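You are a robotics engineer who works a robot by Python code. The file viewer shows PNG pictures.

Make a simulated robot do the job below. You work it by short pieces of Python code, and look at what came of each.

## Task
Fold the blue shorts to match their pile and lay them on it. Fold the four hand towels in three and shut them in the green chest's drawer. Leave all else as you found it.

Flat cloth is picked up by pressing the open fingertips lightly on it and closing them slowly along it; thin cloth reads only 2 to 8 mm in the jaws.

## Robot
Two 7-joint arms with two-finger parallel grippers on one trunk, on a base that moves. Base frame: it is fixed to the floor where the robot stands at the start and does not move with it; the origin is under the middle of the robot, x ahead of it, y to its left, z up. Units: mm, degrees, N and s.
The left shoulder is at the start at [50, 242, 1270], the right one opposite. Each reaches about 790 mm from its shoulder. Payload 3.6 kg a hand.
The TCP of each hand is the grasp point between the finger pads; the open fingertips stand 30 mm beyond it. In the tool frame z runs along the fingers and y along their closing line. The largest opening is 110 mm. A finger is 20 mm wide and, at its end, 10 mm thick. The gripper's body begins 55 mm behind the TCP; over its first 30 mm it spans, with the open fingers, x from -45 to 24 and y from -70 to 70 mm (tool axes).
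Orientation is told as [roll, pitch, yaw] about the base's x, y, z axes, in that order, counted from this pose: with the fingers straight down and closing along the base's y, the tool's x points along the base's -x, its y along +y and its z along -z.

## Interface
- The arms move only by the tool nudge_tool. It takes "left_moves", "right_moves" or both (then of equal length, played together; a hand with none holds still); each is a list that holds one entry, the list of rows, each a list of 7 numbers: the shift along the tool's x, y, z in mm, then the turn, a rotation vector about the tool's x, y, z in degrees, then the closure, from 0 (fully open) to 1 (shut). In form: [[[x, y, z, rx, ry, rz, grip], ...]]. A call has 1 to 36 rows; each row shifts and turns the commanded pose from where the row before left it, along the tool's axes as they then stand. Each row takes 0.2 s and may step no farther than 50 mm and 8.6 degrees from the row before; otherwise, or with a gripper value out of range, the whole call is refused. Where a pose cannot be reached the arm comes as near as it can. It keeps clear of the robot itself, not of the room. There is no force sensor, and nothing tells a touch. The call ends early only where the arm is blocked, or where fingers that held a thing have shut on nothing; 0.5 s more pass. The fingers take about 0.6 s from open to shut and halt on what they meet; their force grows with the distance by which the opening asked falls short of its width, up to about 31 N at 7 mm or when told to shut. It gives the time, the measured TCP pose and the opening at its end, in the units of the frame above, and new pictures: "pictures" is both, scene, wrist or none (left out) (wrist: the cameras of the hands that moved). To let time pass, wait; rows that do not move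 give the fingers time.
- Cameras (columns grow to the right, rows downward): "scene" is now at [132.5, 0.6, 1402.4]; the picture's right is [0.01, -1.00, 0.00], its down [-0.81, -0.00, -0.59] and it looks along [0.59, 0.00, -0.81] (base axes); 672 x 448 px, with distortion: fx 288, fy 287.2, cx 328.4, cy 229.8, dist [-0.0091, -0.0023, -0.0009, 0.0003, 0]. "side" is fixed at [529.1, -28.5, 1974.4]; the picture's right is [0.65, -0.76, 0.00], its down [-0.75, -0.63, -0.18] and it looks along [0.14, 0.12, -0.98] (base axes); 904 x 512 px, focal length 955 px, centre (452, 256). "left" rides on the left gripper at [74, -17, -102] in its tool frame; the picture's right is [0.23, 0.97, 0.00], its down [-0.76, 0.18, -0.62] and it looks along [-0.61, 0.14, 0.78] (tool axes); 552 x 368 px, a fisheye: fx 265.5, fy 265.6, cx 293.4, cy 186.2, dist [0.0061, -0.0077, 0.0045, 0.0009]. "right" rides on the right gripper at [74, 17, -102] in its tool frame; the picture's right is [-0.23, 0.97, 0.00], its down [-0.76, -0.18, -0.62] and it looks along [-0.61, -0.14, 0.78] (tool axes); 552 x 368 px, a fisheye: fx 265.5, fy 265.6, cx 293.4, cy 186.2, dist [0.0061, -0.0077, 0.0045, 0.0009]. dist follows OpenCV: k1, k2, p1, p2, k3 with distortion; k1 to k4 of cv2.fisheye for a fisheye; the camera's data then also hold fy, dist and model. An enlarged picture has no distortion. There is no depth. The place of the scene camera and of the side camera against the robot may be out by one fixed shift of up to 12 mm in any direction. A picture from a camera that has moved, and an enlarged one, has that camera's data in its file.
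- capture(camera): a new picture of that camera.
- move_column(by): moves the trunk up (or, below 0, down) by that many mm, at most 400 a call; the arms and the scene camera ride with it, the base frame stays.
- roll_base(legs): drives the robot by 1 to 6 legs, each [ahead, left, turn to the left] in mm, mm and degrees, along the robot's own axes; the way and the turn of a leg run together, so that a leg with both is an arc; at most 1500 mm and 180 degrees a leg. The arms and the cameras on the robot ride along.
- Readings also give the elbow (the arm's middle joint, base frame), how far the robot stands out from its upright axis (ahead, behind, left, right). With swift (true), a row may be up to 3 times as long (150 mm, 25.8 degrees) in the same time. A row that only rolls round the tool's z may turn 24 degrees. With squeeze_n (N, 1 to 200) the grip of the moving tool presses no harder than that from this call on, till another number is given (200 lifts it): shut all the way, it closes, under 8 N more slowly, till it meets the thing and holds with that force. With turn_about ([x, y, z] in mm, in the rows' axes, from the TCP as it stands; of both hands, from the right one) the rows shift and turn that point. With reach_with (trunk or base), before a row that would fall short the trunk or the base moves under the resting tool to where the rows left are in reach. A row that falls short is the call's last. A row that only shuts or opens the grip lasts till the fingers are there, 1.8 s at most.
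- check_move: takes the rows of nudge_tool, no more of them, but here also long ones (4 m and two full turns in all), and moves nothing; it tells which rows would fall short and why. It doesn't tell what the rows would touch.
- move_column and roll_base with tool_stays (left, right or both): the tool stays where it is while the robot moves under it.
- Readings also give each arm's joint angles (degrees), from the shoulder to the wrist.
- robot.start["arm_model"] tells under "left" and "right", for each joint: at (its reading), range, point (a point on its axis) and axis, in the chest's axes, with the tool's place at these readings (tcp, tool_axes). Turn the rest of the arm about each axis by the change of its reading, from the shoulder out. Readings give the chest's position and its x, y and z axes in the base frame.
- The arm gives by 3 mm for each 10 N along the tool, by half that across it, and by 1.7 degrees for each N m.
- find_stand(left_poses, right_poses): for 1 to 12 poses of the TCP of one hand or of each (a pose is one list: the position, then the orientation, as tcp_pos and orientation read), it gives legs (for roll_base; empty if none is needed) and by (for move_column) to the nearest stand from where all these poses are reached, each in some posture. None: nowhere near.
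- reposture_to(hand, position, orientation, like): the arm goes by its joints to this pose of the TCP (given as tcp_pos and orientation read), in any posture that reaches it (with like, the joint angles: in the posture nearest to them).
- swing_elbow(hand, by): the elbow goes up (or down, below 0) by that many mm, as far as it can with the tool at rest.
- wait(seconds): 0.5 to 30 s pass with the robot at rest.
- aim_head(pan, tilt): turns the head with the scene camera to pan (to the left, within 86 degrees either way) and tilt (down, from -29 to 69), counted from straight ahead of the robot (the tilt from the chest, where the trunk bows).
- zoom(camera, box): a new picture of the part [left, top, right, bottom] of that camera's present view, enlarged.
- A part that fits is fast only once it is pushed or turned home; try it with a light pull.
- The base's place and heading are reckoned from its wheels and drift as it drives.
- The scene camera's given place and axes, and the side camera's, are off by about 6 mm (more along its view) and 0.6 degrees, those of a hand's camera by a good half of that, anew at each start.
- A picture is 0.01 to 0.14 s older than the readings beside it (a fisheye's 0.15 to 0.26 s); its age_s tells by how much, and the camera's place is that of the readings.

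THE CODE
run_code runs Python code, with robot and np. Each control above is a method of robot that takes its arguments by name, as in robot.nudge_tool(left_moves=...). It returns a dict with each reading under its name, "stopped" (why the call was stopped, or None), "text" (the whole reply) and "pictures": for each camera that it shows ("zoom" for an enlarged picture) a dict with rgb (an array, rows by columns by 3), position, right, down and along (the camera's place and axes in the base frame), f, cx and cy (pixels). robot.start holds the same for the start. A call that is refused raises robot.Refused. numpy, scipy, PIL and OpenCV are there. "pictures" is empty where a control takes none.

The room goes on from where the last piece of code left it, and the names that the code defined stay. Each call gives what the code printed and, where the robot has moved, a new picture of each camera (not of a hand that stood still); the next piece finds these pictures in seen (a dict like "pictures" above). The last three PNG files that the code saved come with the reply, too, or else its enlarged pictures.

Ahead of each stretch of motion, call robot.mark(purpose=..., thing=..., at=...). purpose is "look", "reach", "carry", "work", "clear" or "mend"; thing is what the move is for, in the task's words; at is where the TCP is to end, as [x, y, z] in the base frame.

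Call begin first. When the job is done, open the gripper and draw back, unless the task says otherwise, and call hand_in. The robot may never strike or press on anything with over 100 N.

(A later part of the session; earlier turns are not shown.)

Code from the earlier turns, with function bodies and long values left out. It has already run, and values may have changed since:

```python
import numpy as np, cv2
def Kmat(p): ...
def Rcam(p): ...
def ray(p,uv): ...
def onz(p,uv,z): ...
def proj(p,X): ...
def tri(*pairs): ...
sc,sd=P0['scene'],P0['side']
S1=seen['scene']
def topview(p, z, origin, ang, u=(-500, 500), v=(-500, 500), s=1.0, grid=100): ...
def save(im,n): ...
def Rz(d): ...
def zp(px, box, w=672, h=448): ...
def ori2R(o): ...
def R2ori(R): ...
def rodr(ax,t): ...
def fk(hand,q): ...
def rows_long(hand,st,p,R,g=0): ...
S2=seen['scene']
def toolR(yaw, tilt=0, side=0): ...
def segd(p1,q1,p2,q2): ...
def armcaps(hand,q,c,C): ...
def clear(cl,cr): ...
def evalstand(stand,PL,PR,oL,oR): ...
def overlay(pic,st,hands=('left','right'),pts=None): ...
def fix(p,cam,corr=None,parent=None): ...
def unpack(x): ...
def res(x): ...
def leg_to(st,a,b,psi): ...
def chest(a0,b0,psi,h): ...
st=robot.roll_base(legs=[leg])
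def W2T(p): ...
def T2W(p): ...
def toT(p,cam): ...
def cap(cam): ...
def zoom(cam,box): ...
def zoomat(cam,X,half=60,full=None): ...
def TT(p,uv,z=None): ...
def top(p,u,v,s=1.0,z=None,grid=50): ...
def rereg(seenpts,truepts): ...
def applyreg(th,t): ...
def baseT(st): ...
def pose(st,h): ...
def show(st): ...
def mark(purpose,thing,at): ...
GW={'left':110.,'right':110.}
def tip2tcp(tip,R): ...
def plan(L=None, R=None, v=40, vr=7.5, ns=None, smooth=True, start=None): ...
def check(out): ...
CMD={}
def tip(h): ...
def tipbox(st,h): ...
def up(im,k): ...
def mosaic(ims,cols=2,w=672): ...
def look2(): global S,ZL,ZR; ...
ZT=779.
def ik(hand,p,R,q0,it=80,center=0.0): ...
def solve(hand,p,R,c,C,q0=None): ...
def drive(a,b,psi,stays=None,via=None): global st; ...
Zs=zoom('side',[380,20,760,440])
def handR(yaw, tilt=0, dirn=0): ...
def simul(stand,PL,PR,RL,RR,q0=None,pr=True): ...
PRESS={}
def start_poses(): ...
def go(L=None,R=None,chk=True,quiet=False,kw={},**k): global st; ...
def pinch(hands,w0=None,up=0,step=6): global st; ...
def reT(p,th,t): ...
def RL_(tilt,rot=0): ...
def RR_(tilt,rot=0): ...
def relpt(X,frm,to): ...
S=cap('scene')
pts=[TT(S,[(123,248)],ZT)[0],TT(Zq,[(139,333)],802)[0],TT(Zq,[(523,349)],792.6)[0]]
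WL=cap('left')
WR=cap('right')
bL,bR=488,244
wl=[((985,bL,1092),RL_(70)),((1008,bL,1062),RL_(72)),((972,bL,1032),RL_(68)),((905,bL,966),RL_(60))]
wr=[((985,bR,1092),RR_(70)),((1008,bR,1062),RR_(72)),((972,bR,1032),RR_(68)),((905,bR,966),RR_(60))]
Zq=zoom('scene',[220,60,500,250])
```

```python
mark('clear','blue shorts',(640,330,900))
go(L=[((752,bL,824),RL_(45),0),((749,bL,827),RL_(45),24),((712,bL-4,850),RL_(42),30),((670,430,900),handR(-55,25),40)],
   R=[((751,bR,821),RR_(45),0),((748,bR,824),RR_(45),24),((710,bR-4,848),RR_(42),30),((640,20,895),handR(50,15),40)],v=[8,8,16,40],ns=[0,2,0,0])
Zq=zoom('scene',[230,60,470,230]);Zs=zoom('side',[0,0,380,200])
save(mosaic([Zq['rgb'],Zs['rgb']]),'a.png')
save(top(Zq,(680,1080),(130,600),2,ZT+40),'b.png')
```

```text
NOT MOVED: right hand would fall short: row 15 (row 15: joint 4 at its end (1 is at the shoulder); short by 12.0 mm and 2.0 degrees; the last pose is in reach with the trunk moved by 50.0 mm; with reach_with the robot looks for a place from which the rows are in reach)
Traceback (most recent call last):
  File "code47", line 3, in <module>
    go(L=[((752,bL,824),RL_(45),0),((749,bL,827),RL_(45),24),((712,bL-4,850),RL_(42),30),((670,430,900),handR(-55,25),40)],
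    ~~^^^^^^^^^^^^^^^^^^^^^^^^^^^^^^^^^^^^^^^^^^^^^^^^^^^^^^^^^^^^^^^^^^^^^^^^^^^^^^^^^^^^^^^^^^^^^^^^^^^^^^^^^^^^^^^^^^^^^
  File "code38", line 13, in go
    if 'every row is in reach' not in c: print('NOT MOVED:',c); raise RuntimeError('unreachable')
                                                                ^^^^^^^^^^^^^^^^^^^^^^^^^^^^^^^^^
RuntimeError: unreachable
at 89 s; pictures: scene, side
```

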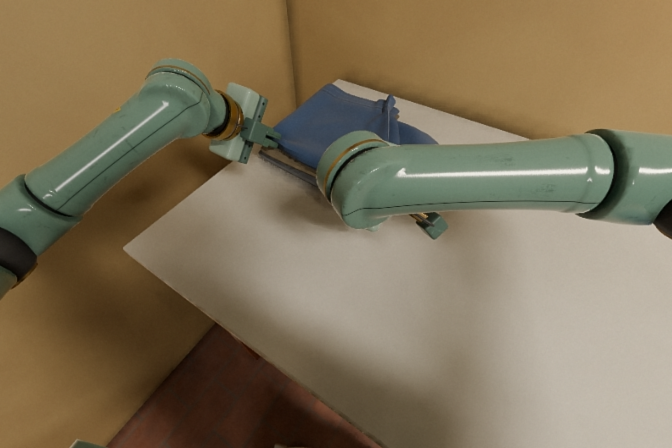

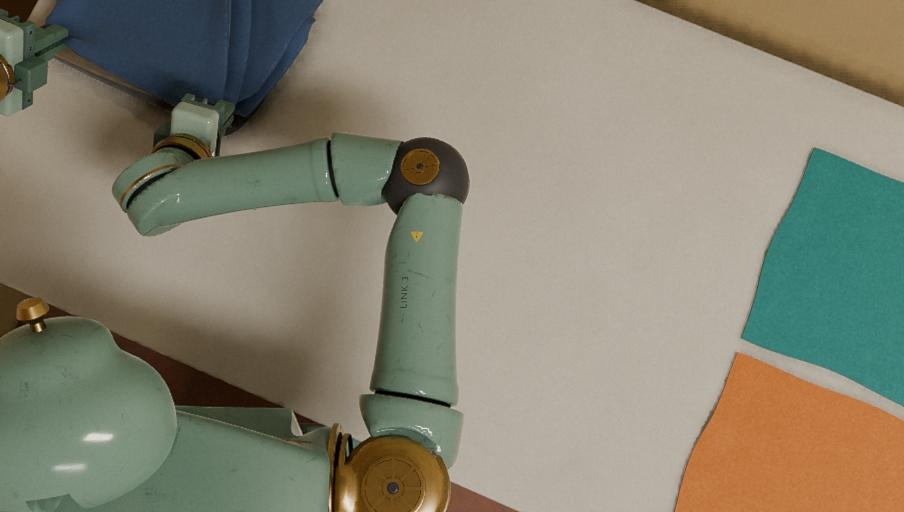

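```python
B=baseT(st)
q=simul((*B,-230),(655,450,890),(750,-60,885),handR(-35,10),handR(45,5))
mark('clear','blue shorts',(655,450,920))
go(L=[((752,bL,824),RL_(45),0),((749,bL,827),RL_(45),24),((712,bL-4,850),RL_(42),30),((655,450,890),handR(-35,10),40)],
   R=[((751,bR,821),RR_(45),0),((748,bR,824),RR_(45),24),((712,bR-4,848),RR_(42),30),((750,-60,885),handR(45,5),40)],v=[8,8,16,40],ns=[0,2,0,0])
Zq=zoom('scene',[230,60,470,230]);Zs=zoom('side',[0,0,380,200])
save(mosaic([Zq['rgb'],Zs['rgb']]),'a.png')
save(top(Zq,(680,1080),(130,600),2,ZT+40),'b.png')
```

```text
(np.float64(218.9906257230979), np.float64(27.77714789109807), np.float64(22.671652947823606), -230) err 0 0 clear 344 [  96   46  -62  106  128 -129   45] [ 117   66  -86  127  136 -119   79] elb [ 380.  581. 1004.] [ 674. -341. 1063.]
18 rows; err {'left': array([-0.2,  0.7,  0.1]), 'right': array([-0.9, -0.8, -1.1])} tips {'left': array([654.7, 450.7, 890. ]), 'right': array([749.2, -60.6, 883.9])}
t 93.4 stopped None base [218.9  27.8  22.7] chest z 1041.7
  left [649.6 450.7 919.6] ori [  5.7  -8.  -35.6] w 40.3 elb [ 377.  586. 1018.] q [ 101   48  -67  106  128 -124   42]
  right [746.5 -60.8 913.8] ori [-3.6 -3.9 45.2] w 39.7 elb [ 673. -343. 1062.] q [ 117   67  -86  128  136 -119   79]
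at 93 s; pictures: scene, right, left, side, a.png, b.png
```

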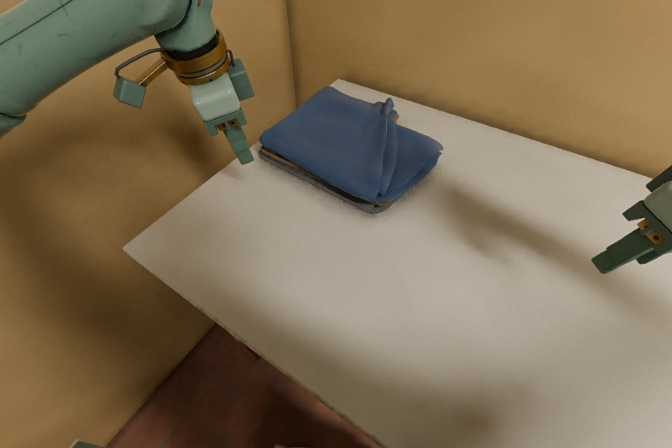

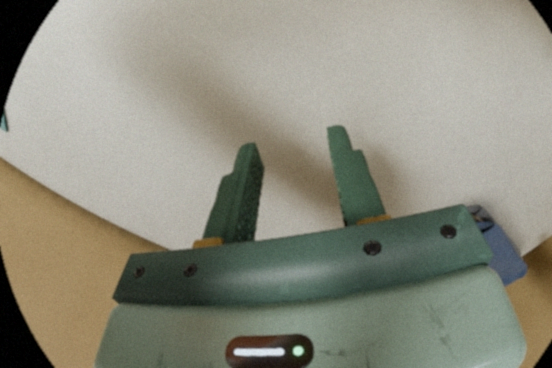

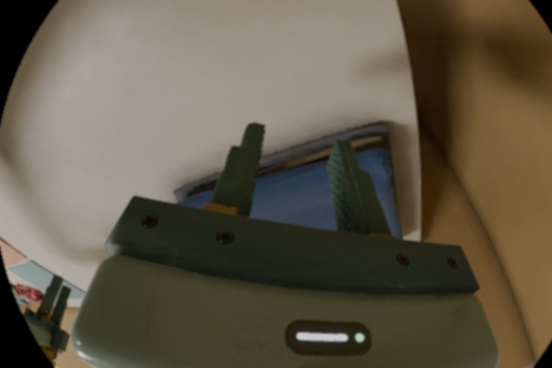

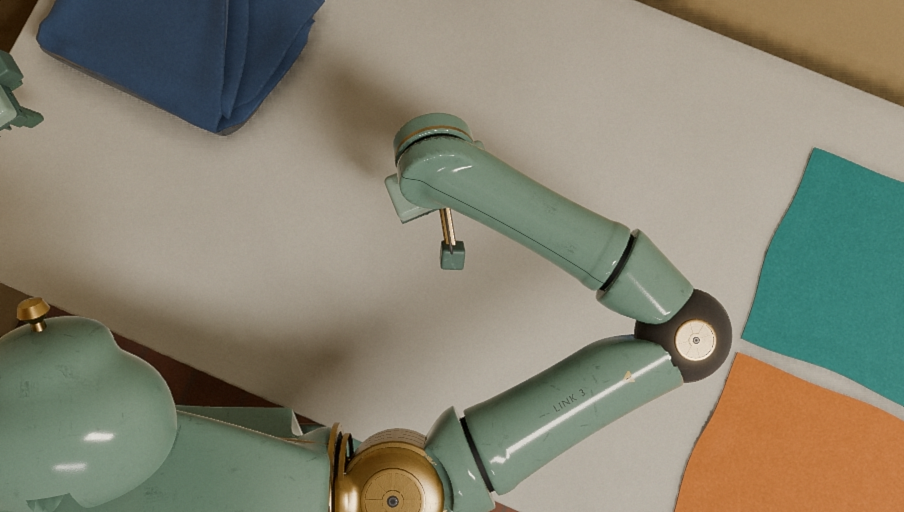

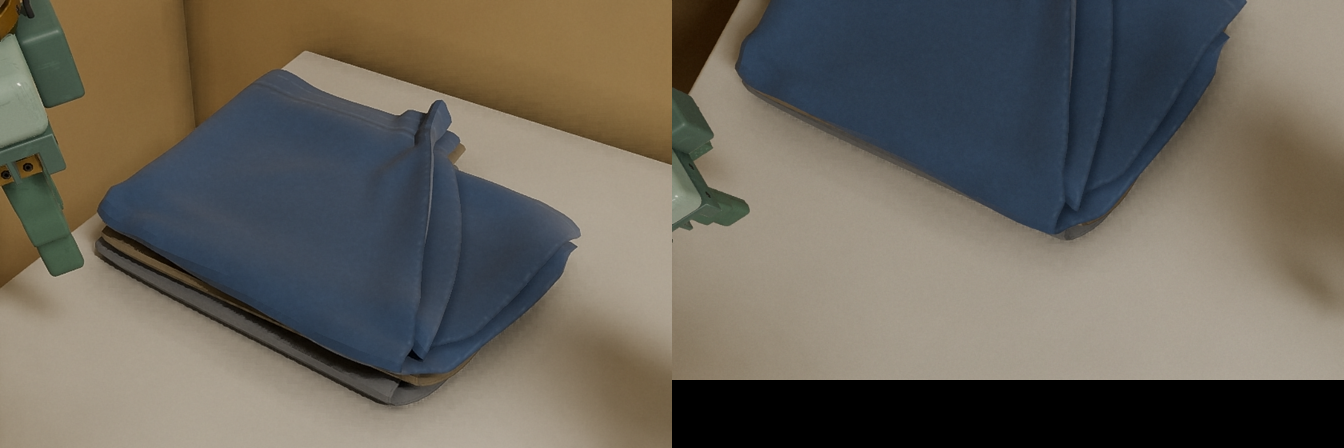

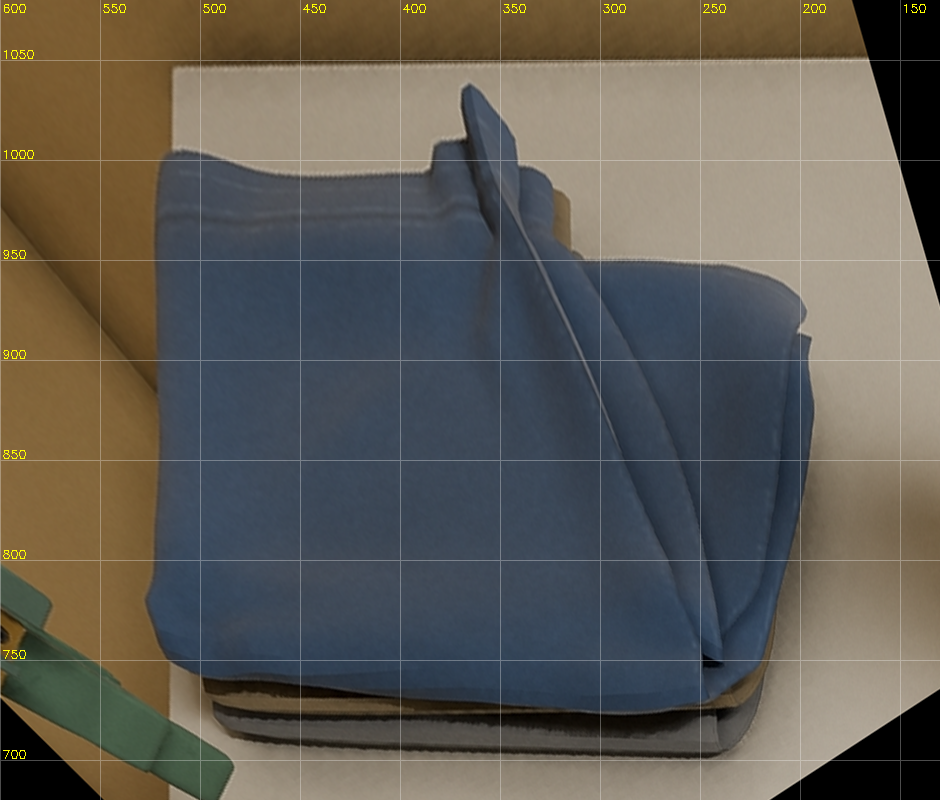

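```python
Zq=zoom('scene',[345,80,445,147]);save(Zq['rgb'],'a.png')
```

```text
at 93 s; pictures: a.png
```

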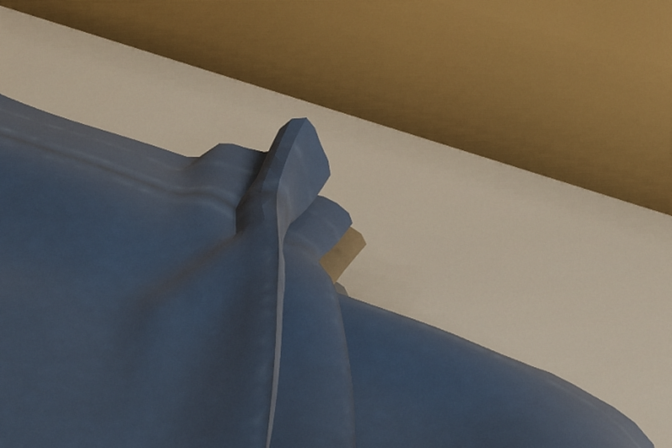

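```python
S1T=reT(fix(S1,'scene'),16.7,np.zeros(3));scT=reT(fix(sc,'scene'),16.7,np.zeros(3));S2T=reT(fix(S2,'scene'),16.7,np.zeros(3))
print(TT(S1T,[(382,265),(352,318),(343,338)],0))
print(TT(scT,[(512,288),(538,277),(620,253)],0))
print(tri((S1T,(270,196)),(scT,(551,91))),tri((S2T,(655,90)),(scT,(551,91))))
for zz in (780,800,820,850): print(zz,TT(S1T,[(270,196),(317,166),(397,177)],zz))
save(mosaic([up(sc['rgb'][60:300,470:672],3),up(S1['rgb'][140:350,250:420],3)],w=600),'a.png')
```

```text
[[  481.6 -1894.9     0. ]
 [  497.3 -1293.      0. ]
 [  489.2 -1129.4     0. ]]
[[  476.4 -1143.1     0. ]
 [  492.7 -1321.4     0. ]
 [  489.1 -1890.2     0. ]]
(array([  882.8, -1091.2,   864.9]), [6.2, 6.2]) (array([  988.3, -1227.6,   798.3]), [1.8, 1.8])
780 [[  986.  -1229.5   780. ]
 [  979.1 -1760.6   780. ]
 [  441.8 -1805.    780. ]]
800 [[  959.3 -1195.6   800. ]
 [  952.6 -1710.7   800. ]
 [  431.4 -1753.8   800. ]]
820 [[  932.6 -1161.6   820. ]
 [  926.1 -1660.9   820. ]
 [  421.  -1702.6   820. ]]
850 [[  892.6 -1110.7   850. ]
 [  886.4 -1586.1   850. ]
 [  405.4 -1625.9   850. ]]
at 93 s; pictures: a.png
```

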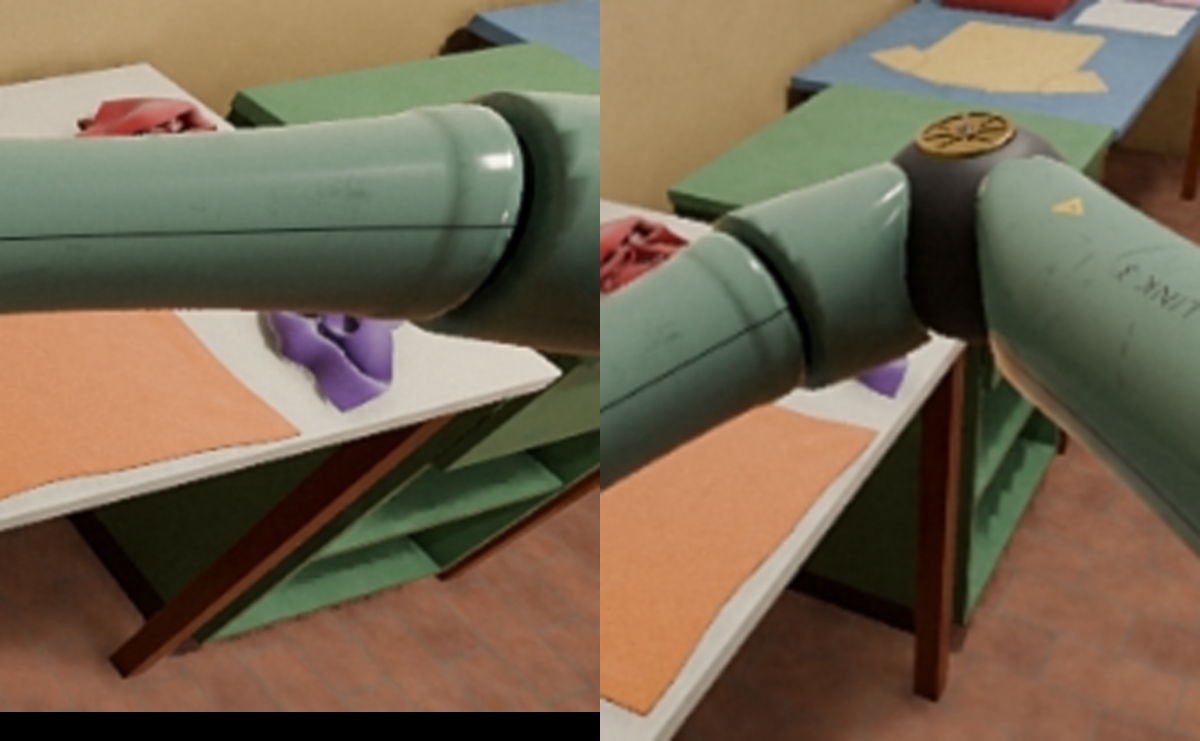

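```python
mark('look','green chest',tip('right'))
st2=robot.aim_head(pan=-86,tilt=38)
S=cap('scene')
save(top(S,(-900,1100),(-2400,200),0.45,0,200),'a.png')
```

```text
at 96 s; pictures: scene, side, a.png
```

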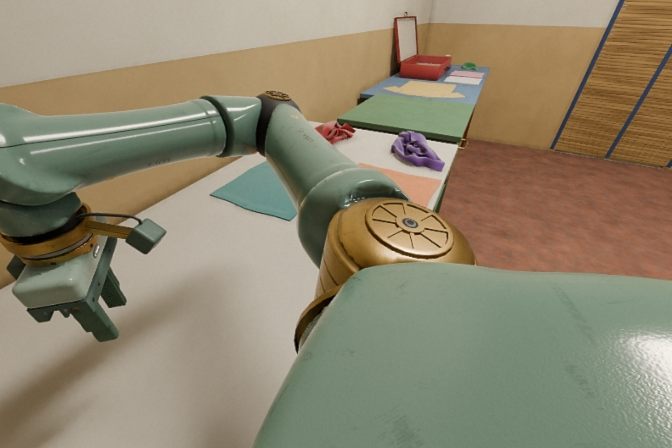

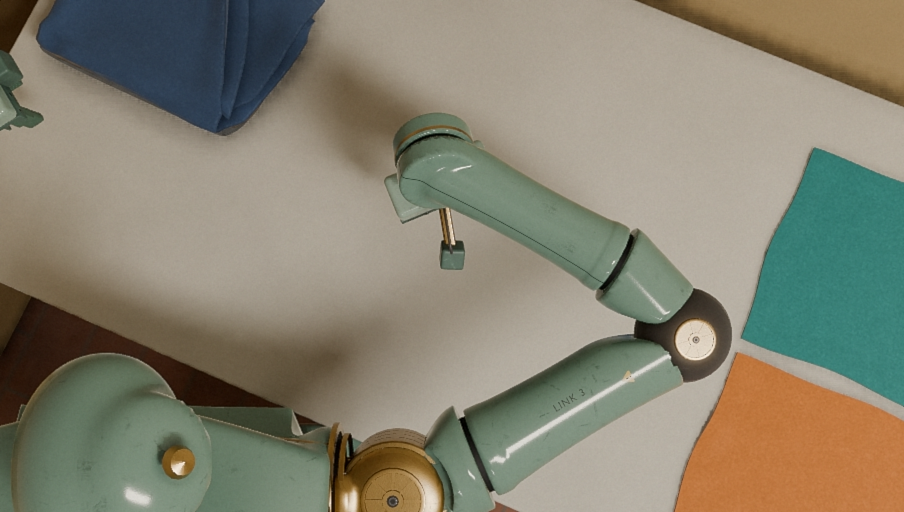

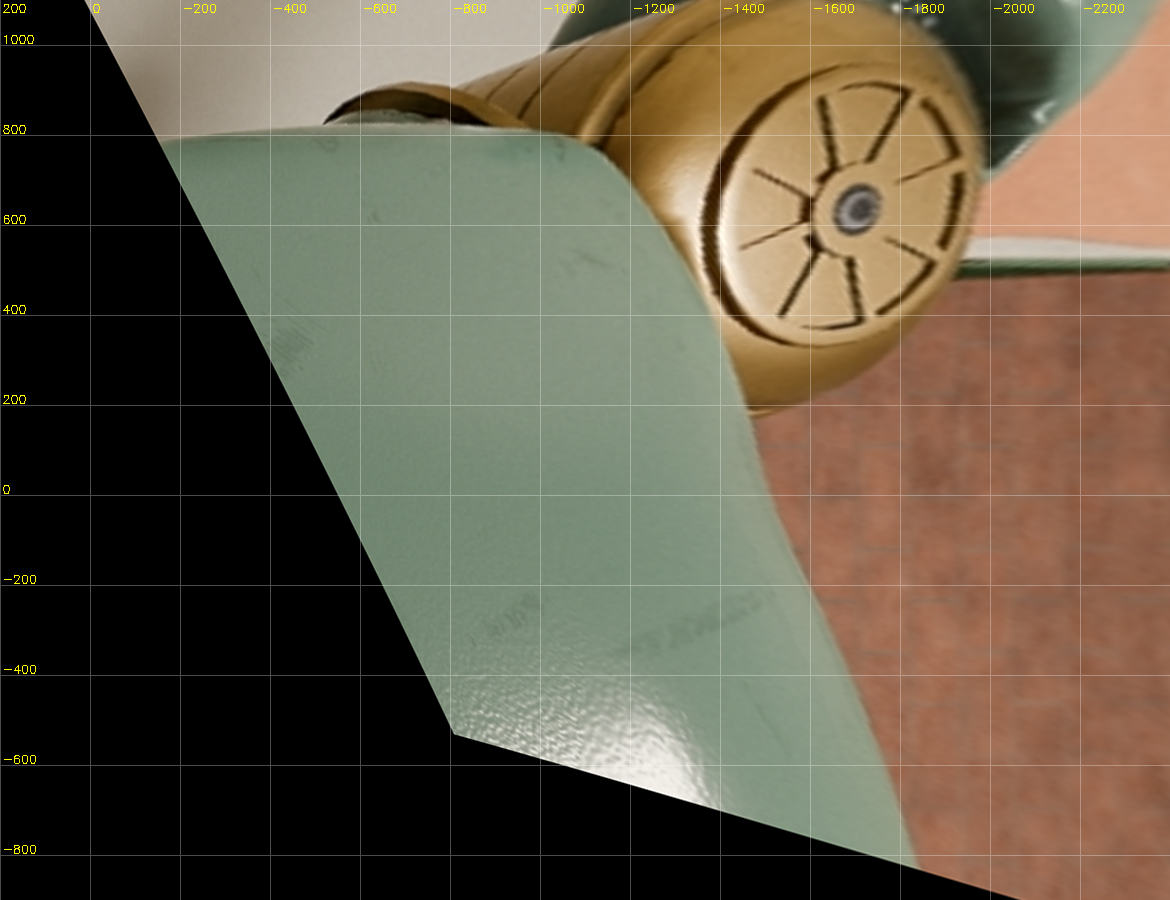

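```python
mark('reach',"green chest's drawer",(400,-1490,700))
robot.aim_head(pan=-8,tilt=50)
drive(-150,-1130,-25)
```

```text
t 104.7 stopped None base [ -159.1 -1155.4   -23.7] chest z 1041.8
  left [  446.7 -1174.5   919.8] ori [  5.7  -7.9 -81.9] w 40.3 elb [ 356. -883. 1018.] q [ 101   48  -67  107  128 -124   42]
  right [  144.2 -1597.3   913.6] ori [-3.5 -3.9 -1.1] w 39.7 elb [ -110. -1738.  1062.] q [ 117   66  -86  128  135 -119   79]
at 105 s; pictures: scene, right, left, side
```

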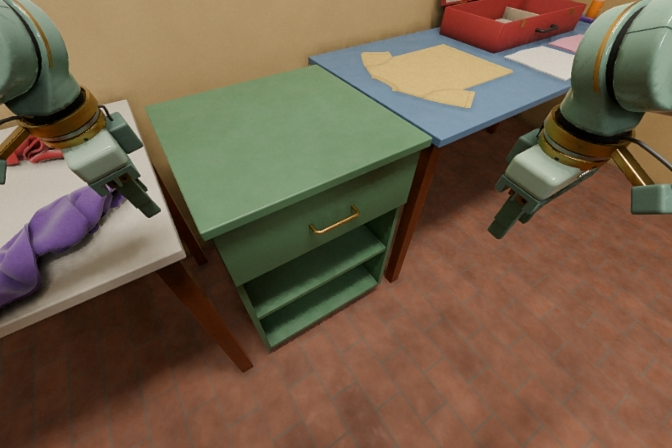

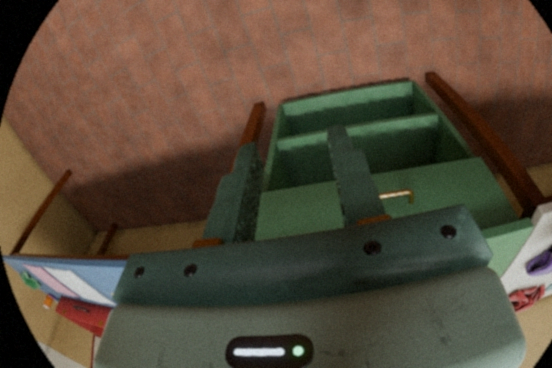

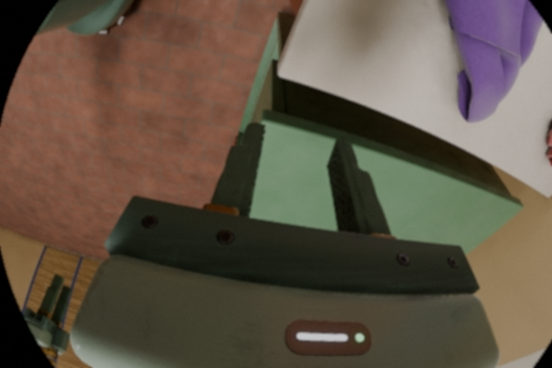

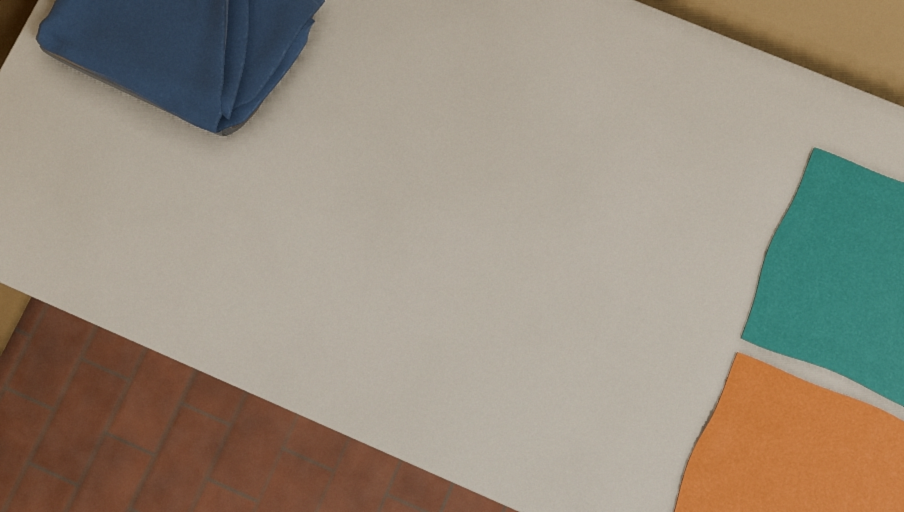

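```python
S=cap('scene');WR=cap('right');WL=cap('left')
print('table corner, back corner, front edge',TT(S,[(186,254),(126,99),(0,326)],ZT), TT(WL,[(278,73)],ZT))
Zh=zoom('scene',[200,130,440,290]);Zw=zoom('right',[300,130,530,250]);Zh2=zoom('scene',[290,190,380,250])
save(mosaic([Zh['rgb'],Zh2['rgb']]),'a.png');save(Zw['rgb'],'b.png')
```

```text
table corner, back corner, front edge [[  428.3 -1192.    779. ]
 [ 1103.3 -1177.7   779. ]
 [  439.2  -926.    779. ]] [[  440.  -1182.6   779. ]]
at 105 s; pictures: a.png, b.png
```

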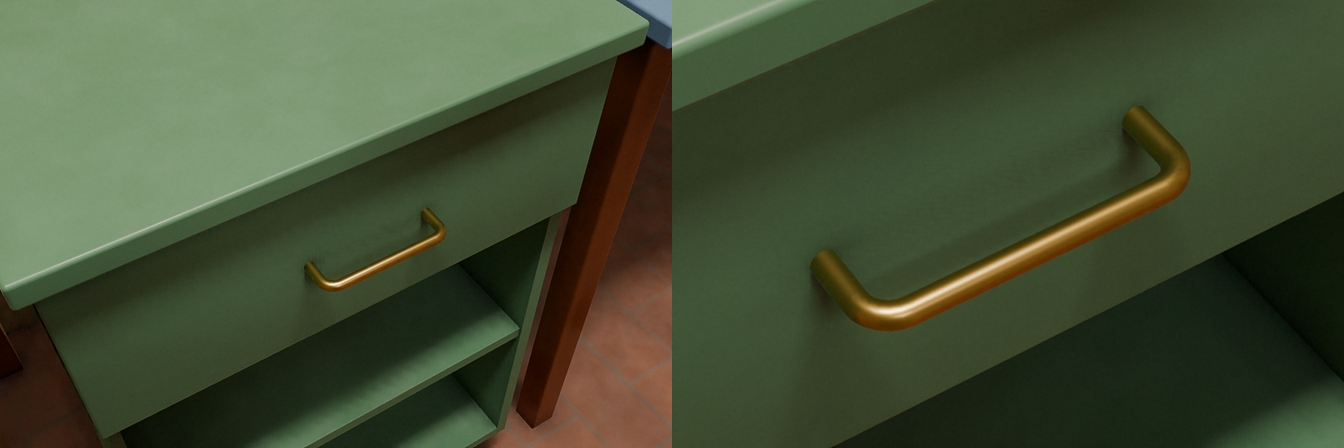

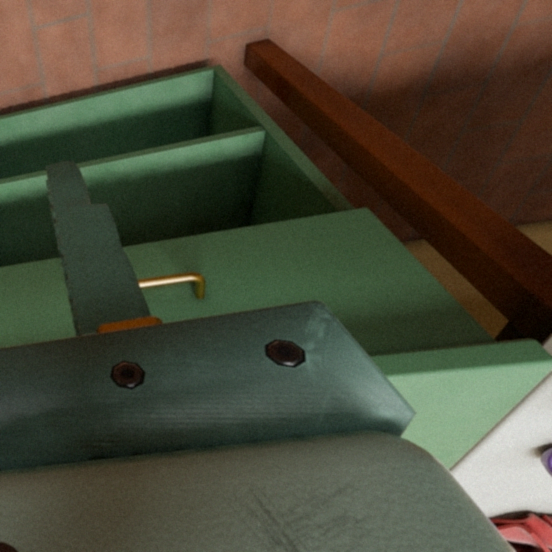

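```python
rereg([(432,-1189),(1103.3,-1177.7),(441,-926)],[(447,-1188),(1120,-1188),(447,-925)])
S=cap('scene');WR=cap('right');WL=cap('left')
Zh=zoom('scene',[200,130,440,290]);Zw=zoom('right',[300,130,530,250]);Zh2=zoom('scene',[290,190,380,250])
print('handle foot L',tri((Zh2,(152,264)),(Zw,(200,294))))
print('handle bend L',tri((Zh2,(205,318)),(Zw,(198,278))))
print('front bottom L',tri((Zh,(103,439)),(Zw,(368,208))))
print('front bottom R',tri((Zh,(578,204)),(WR,(264,192))))
print('top corner L',tri((S,(199,231)),(WL,(264,119))))
print('top back L',tri((S,(146,106)),(WL,(522,205))))
def onplane(p,uv,n,d):
    r=ray(p,uv);o=p['position'];return o+r*((d-o@np.array(n))/(r@np.array(n)))[:,None]
for zz in (795,800,805): print(TT(S,[(199,231),(431,136),(146,106),(317,65)],zz))
```

```text
rereg -0.56 [12.6 -2.8]
handle foot L (array([  470.1, -1449.5,   665.1]), [2.1, 2.1])
handle bend L (array([  442.6, -1452.8,   665.5]), [1.3, 1.3])
front bottom L (array([  466.9, -1240.8,   572.2]), [1.6, 1.6])
front bottom R (array([  455. , -1761.3,   586.8]), [4.4, 4.4])
top corner L (array([  453.4, -1225.3,   801.4]), [3.4, 3.4])
top back L (array([ 1023.5, -1229.2,   780.1]), [3.8, 3.8])
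[[  463.6 -1227.2   795. ]
 [  467.1 -1792.7   795. ]
 [  997.6 -1229.3   795. ]
 [  992.2 -1779.4   795. ]]
[[  458.5 -1227.4   800. ]
 [  462.  -1785.7   800. ]
 [  985.6 -1229.6   800. ]
 [  980.3 -1772.6   800. ]]
[[  453.4 -1227.7   805. ]
 [  456.8 -1778.7   805. ]
 [  973.7 -1229.8   805. ]
 [  968.4 -1765.8   805. ]]
at 105 s; pictures: 217_zoom.png, 218_zoom.png, 219_zoom.png
```

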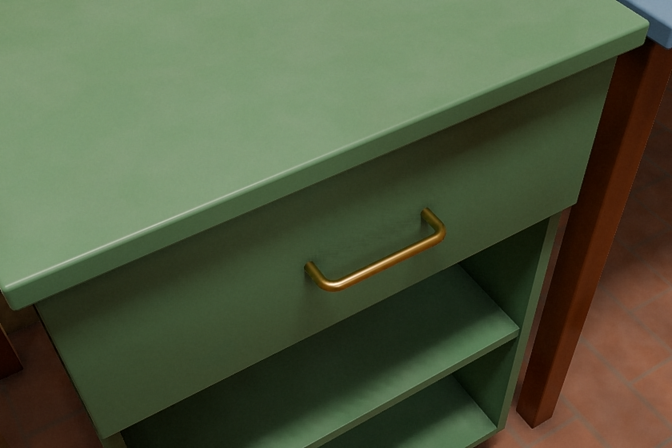

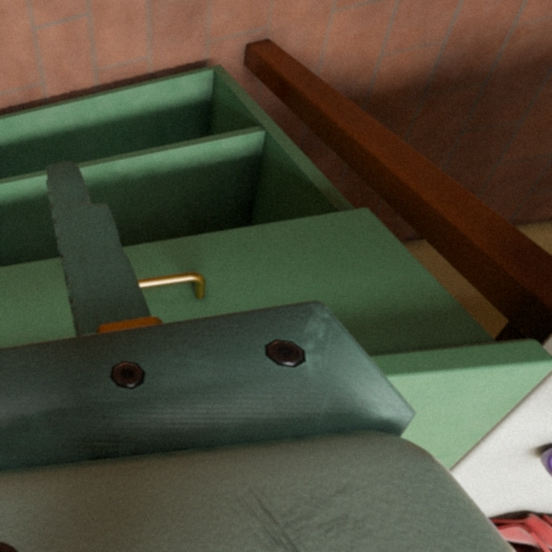

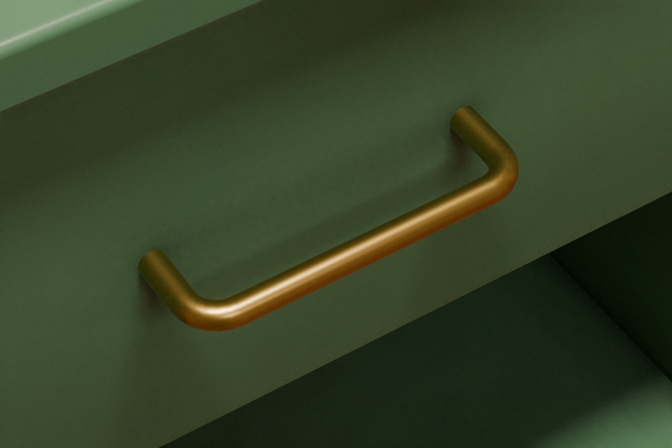

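```python
print(TT(Zh2,[(205,318),(505,183),(152,264),(462,120)],666))
B=baseT(st);RH=handR(90,70)
q=simul((*B,-230),tip('left'),(450,-1510,662),pose(st,'left')[1],RH)
q=simul((*B,-230),tip('left'),(280,-1510,662),pose(st,'left')[1],RH,q)
q=simul((*B,-230),tip('left'),(110,-1510,662),pose(st,'left')[1],RH,q)
mark('reach',"green chest's drawer",(365,-1510,690))
go(R=[((270,-1555,790),handR(45,35),45),((395,-1510,682),RH,45)],v=40)
WR=cap('right');Zw=zoom('right',[150,40,440,260]);save(overlay(Zw,st,['right'],pts=[(440,-1452,666),(440,-1570,666),(470,-1450,666)]),'a.png')
```

```text
[[  443.7 -1453.4   666. ]
 [  441.  -1566.8   666. ]
 [  471.9 -1450.4   666. ]
 [  472.5 -1571.5   666. ]]
(np.float64(-147.08778700495725), np.float64(-1150.2162412220869), np.float64(-24.284640852352748), -230) err 0 0 clear 313 [ 100   47  -67  105  127 -124   41] [  78   30 -104   84  -20  -43   34] elb [ 366. -885. 1018.] [   38. -1644.   891.]
(np.float64(-147.08778700495725), np.float64(-1150.2162412220869), np.float64(-24.284640852352748), -230) err 0 0 clear 363 [ 100   47  -67  105  127 -124   41] [  68   52 -107  115  -29  -59   37] elb [ 366. -885. 1018.] [  -81. -1698.   894.]
(np.float64(-147.08778700495725), np.float64(-1150.2162412220869), np.float64(-24.284640852352748), -230) err 0 0 clear 363 [ 100   47  -67  105  127 -124   41] [  53   71 -116  129  -53  -71   49] elb [ 366. -885. 1018.] [ -189. -1710.   925.]
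16 rows; err {'right': array([ 0.8, -0.2, -0.3])} tips {'right': array([  395.8, -1510.3,   681.8])}
t 109.1 stopped None base [ -146.9 -1150.    -24.3] chest z 1041.9
  left [  459.3 -1173.8   919.6] ori [  5.7  -8.  -82.5] w 40.3 elb [ 371. -882. 1018.] q [ 101   48  -67  107  128 -124   42]
  right [  367.6 -1510.2   692. ] ori [-70.1   0.1  89.7] w 45.9 elb [  -34. -1664.   860.] q [ 64  41 -85 100 -16 -44  14]
at 109 s; pictures: scene, right, side, a.png
```

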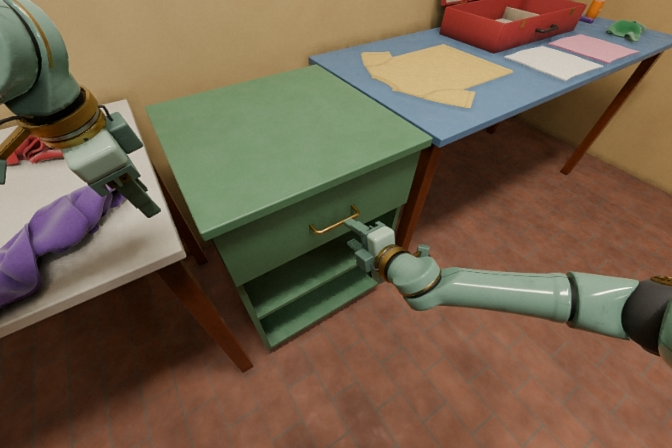

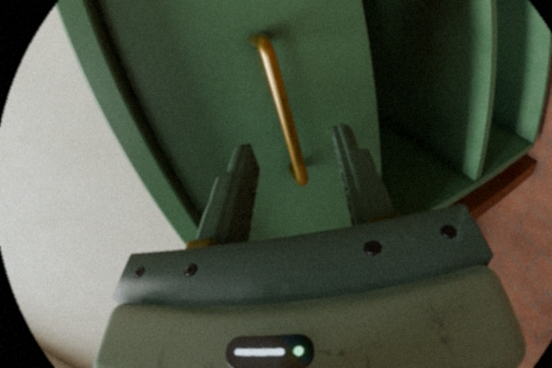

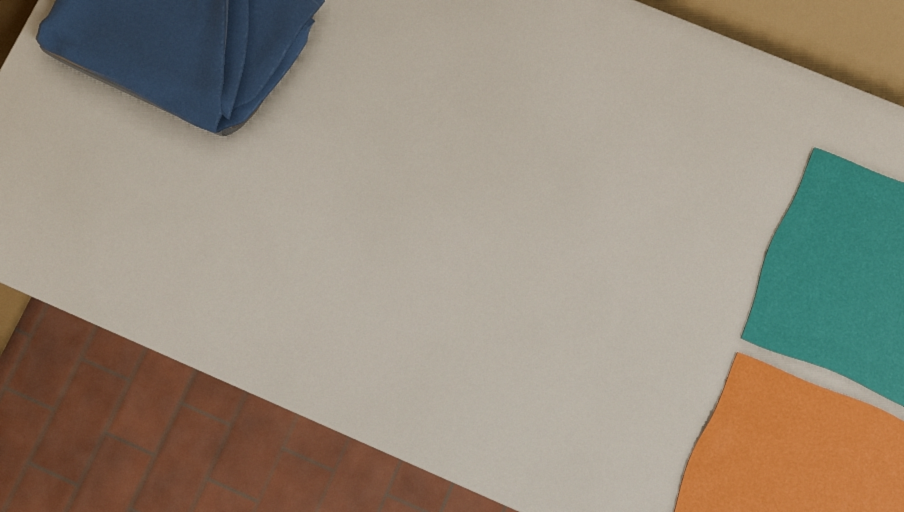

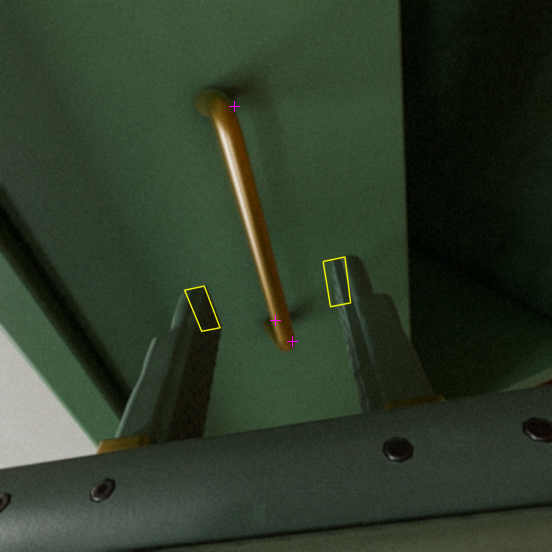

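```python
A_=tri((Zh2,(205,318)),(Zw,(286,344)));B_=tri((Zh2,(505,183)),(Zw,(223,112)));print(A_,B_)
bar=(A_[0]+B_[0])/2; bar[0]-=2
t1=bar+16*RH[:,2];print(bar,t1)
mark('reach',"green chest's drawer",t1-30*RH[:,2])
go(R=[(t1,RH,40)],v=18)
st=robot.nudge_tool(right_moves=[[[0,0,0,0,0,0,1]]]);GW['right']=0;show(st)
```

```text
(array([  440.5, -1451.6,   669.8]), [0.3, 0.3]) (array([  440.3, -1567.5,   669.2]), [2.3, 2.3])
[  438.4 -1509.5   669.5] [  453.4 -1509.5   664. ]
4 rows; err {'right': array([ 0.7, -0.1,  0.6])} tips {'right': array([  454.2, -1509.5,   664.7])}
t 110.4 stopped None base [ -146.9 -1150.    -24.3] chest z 1041.9
  left [  459.2 -1173.9   919.8] ori [  5.7  -8.  -82.5] w 40.3 elb [ 371. -882. 1018.] q [ 101   48  -67  107  128 -124   42]
  right [  425.9 -1509.6   674.9] ori [-70.1   0.1  90.3] w 39.7 elb [   10. -1635.   851.] q [ 66  32 -85  84 -19 -36  14]
t 111.2 stopped None base [ -146.8 -1150.    -24.3] chest z 1042.0
  left [  459.  -1173.4   919.6] ori [  5.7  -8.  -82.5] w 40.3 elb [ 371. -882. 1018.] q [ 100   48  -67  106  128 -124   42]
  right [  426.4 -1509.1   677. ] ori [-70.3   0.4  90.3] w 9.6 elb [   10. -1635.   851.] q [ 66  32 -85  85 -19 -36  13]
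at 111 s; pictures: scene, right, side
```

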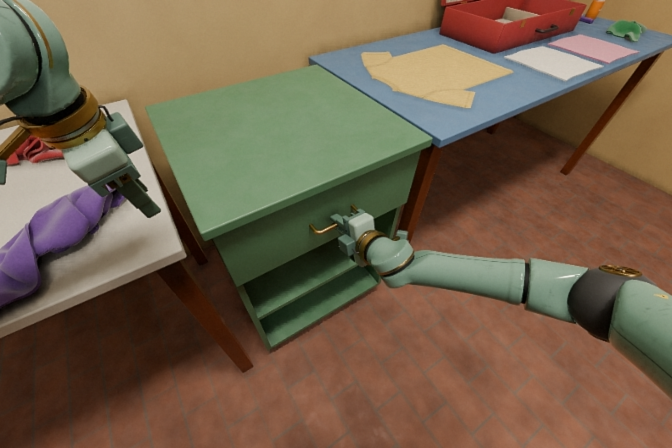

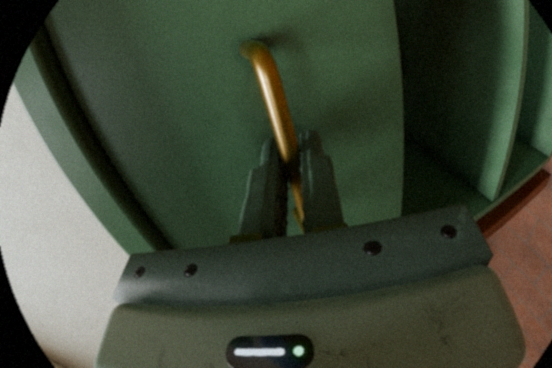

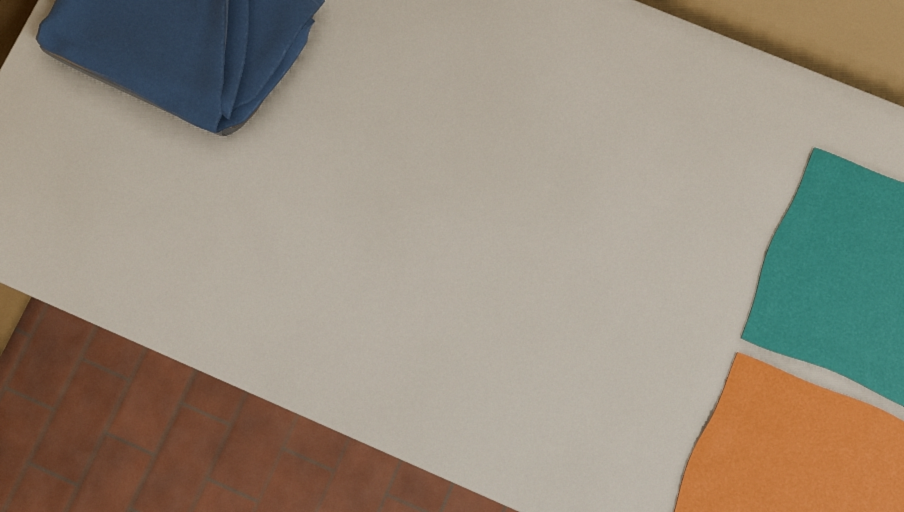

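```python
PRESS['right']=CMD['right'][0]-pose(st,'right')[0]
t0_=tip('right')
mark('work',"green chest's drawer",t0_+[-290,0,10])
go(R=[(t0_+[-25,0,0],RH),(t0_+[-260,0,0],RH)],v=[9,22])
```

```text
14 rows; err {'right': array([ 5.7, -0.3,  0.8])} tips {'right': array([  200.3, -1509.2,   667.6])}
t 114.5 stopped None base [ -146.9 -1150.    -24.3] chest z 1041.7
  left [  460.1 -1173.9   919. ] ori [  5.6  -8.  -82.5] w 40.3 elb [ 371. -882. 1018.] q [ 101   48  -67  107  128 -124   42]
  right [  172.1 -1509.3   677.9] ori [-70.    0.1  90.2] w 9.9 elb [ -178. -1693.   889.] q [ 41  64 -86 126 -42 -54  30]
at 114 s; pictures: scene, right, side
```

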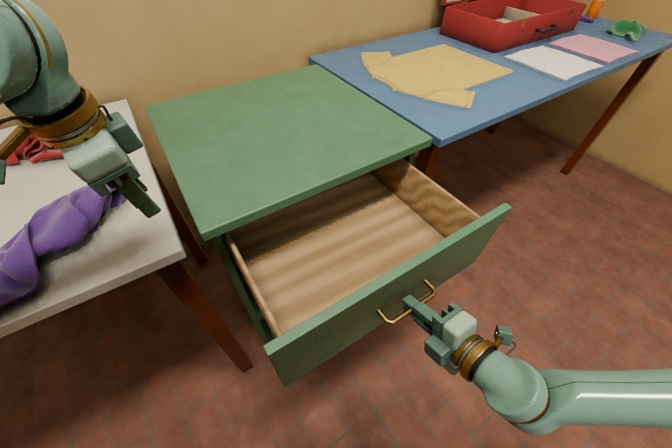

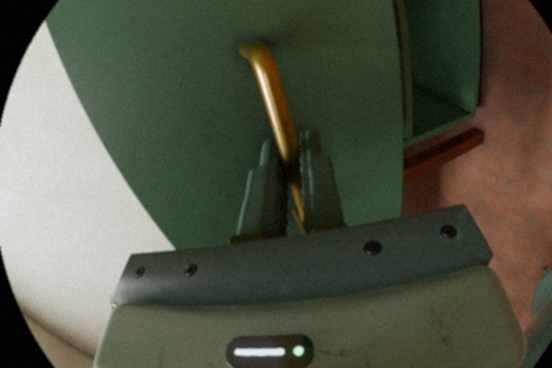

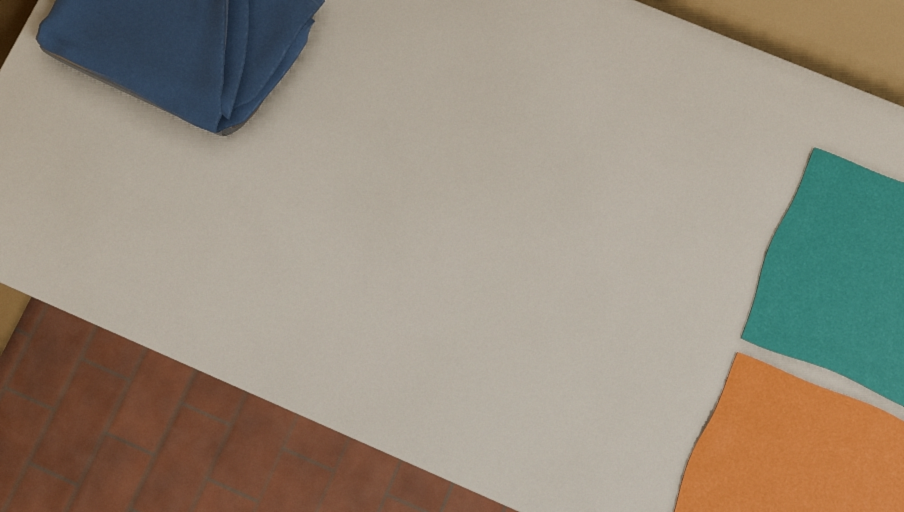

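```python
mark('work',"green chest's drawer",t0_+[-380,0,10])
go(R=[(t0_+[-315,0,0],RH)],v=12)
if pose(st,'right')[0][0]-CMD['right'][0][0]<8: go(R=[(t0_+[-355,0,0],RH)],v=8)
```

```text
5 rows; err {'right': array([ 5.7, -0.4,  1. ])} tips {'right': array([  145.3, -1509.3,   667.8])}
t 115.8 stopped None base [ -146.9 -1150.    -24.3] chest z 1041.7
  left [  460.  -1173.8   919.1] ori [  5.6  -8.  -82.5] w 40.3 elb [ 371. -882. 1018.] q [ 101   48  -67  107  128 -124   42]
  right [  117.1 -1509.4   678.1] ori [-70.    0.1  90.3] w 9.9 elb [ -209. -1697.   910.] q [ 34  70 -88 129 -52 -58  38]
5 rows; err {'right': array([ 5.9, -0.6,  1. ])} tips {'right': array([  105.6, -1509.6,   667.9])}
t 117.2 stopped None base [ -146.9 -1150.    -24.3] chest z 1041.7
  left [  459.9 -1173.9   919.1] ori [  5.6  -8.  -82.5] w 40.3 elb [ 371. -882. 1018.] q [ 101   48  -67  107  128 -124   42]
  right [   77.4 -1509.6   678.1] ori [-70.1   0.1  90.2] w 9.9 elb [ -228. -1697.   926.] q [ 28  74 -89 130 -59 -62  44]
at 117 s; pictures: scene, right, side
```

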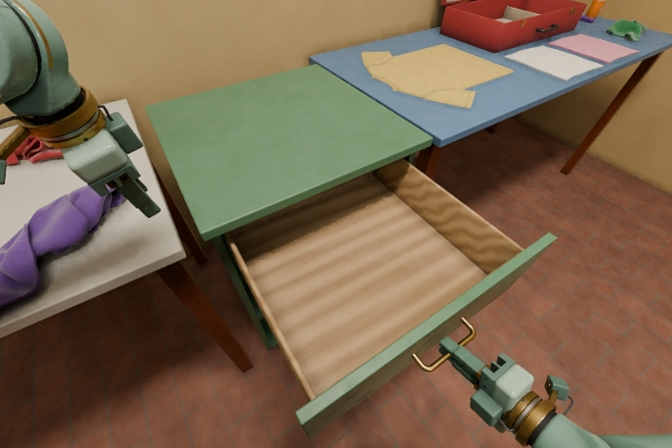

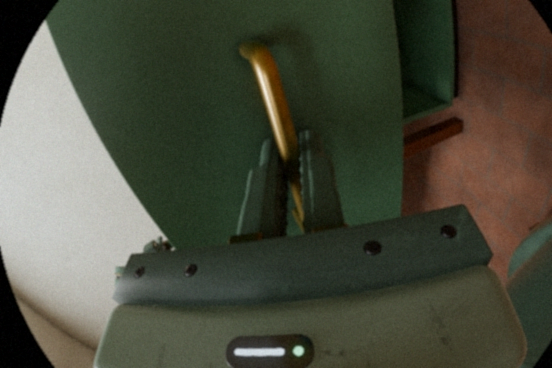

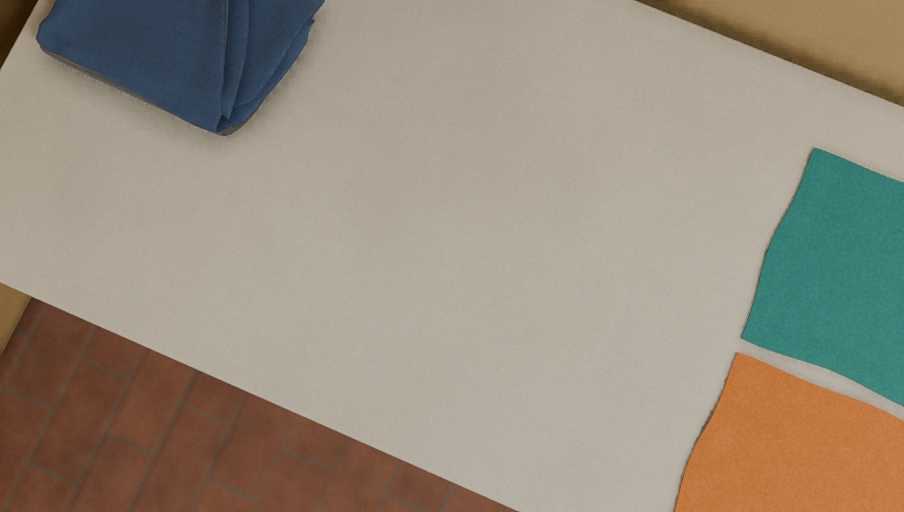

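```python
S=cap('scene');Zd_=zoom('scene',[190,130,580,440]);save(Zd_['rgb'],'a.png')
print('front top',onplane(S,[(301,427),(557,238),(308,438)],[1,0,0],121))
for zz in (740,750): print('side tops',zz,TT(S,[(230,238),(315,395),(408,160),(522,248)],zz))
for zz in (585,600,615): print('floor',zz,TT(S,[(375,174),(486,275),(246,262)],zz))
mark('clear',"green chest's drawer",(60,-1560,900))
tt=tip('right')
go(R=[(tt,RH,36),(tt+[-40,0,14],RH,36),((40,-1540,790),handR(70,40),36),((150,-1560,890),handR(20,8),36)],v=[10,20,35,35],ns=[2,0,0,0])
```

```text
front top [[  121.  -1240.9   759.1]
 [  121.  -1745.2   797. ]
 [  121.  -1240.8   595.2]]
side tops 740 [[  469.5 -1269.9   740. ]
 [  145.4 -1274.3   740. ]
 [  475.4 -1738.8   740. ]
 [  150.4 -1736.9   740. ]]
side tops 750 [[  460.5 -1269.4   750. ]
 [  143.7 -1273.7   750. ]
 [  466.2 -1727.7   750. ]
 [  148.6 -1725.9   750. ]]
floor 585 [[  617.  -1768.2   585. ]
 [  174.7 -1761.2   585. ]
 [  514.7 -1285.3   585. ]]
floor 600 [[  603.3 -1755.1   600. ]
 [  172.  -1748.4   600. ]
 [  503.6 -1284.4   600. ]]
floor 615 [[  589.6 -1742.1   615. ]
 [  169.4 -1735.5   615. ]
 [  492.4 -1283.5   615. ]]
NOT MOVED: right hand would fall short: row 7, 8, 9, 10, 11, 12, 13, 14, 15, 16, 17, 18 (row 7: joint 4 at its end (1 is at the shoulder); short by 17.0 mm and 5.0 degrees; another posture of the arm reaches the last pose; with reach_with the robot looks for a place from which the rows are in reach)
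Traceback (most recent call last):
  File "code59", line 8, in <module>
    go(R=[(tt,RH,36),(tt+[-40,0,14],RH,36),((40,-1540,790),handR(70,40),36),((150,-1560,890),handR(20,8),36)],v=[10,20,35,35],ns=[2,0,0,0])
    ~~^^^^^^^^^^^^^^^^^^^^^^^^^^^^^^^^^^^^^^^^^^^^^^^^^^^^^^^^^^^^^^^^^^^^^^^^^^^^^^^^^^^^^^^^^^^^^^^^^^^^^^^^^^^^^^^^^^^^^^^^^^^^^^^^^^^^^
  File "code38", line 13, in go
    if 'every row is in reach' not in c: print('NOT MOVED:',c); raise RuntimeError('unreachable')
                                                                ^^^^^^^^^^^^^^^^^^^^^^^^^^^^^^^^^
RuntimeError: unreachable
at 117 s; pictures: scene, side, a.png
```

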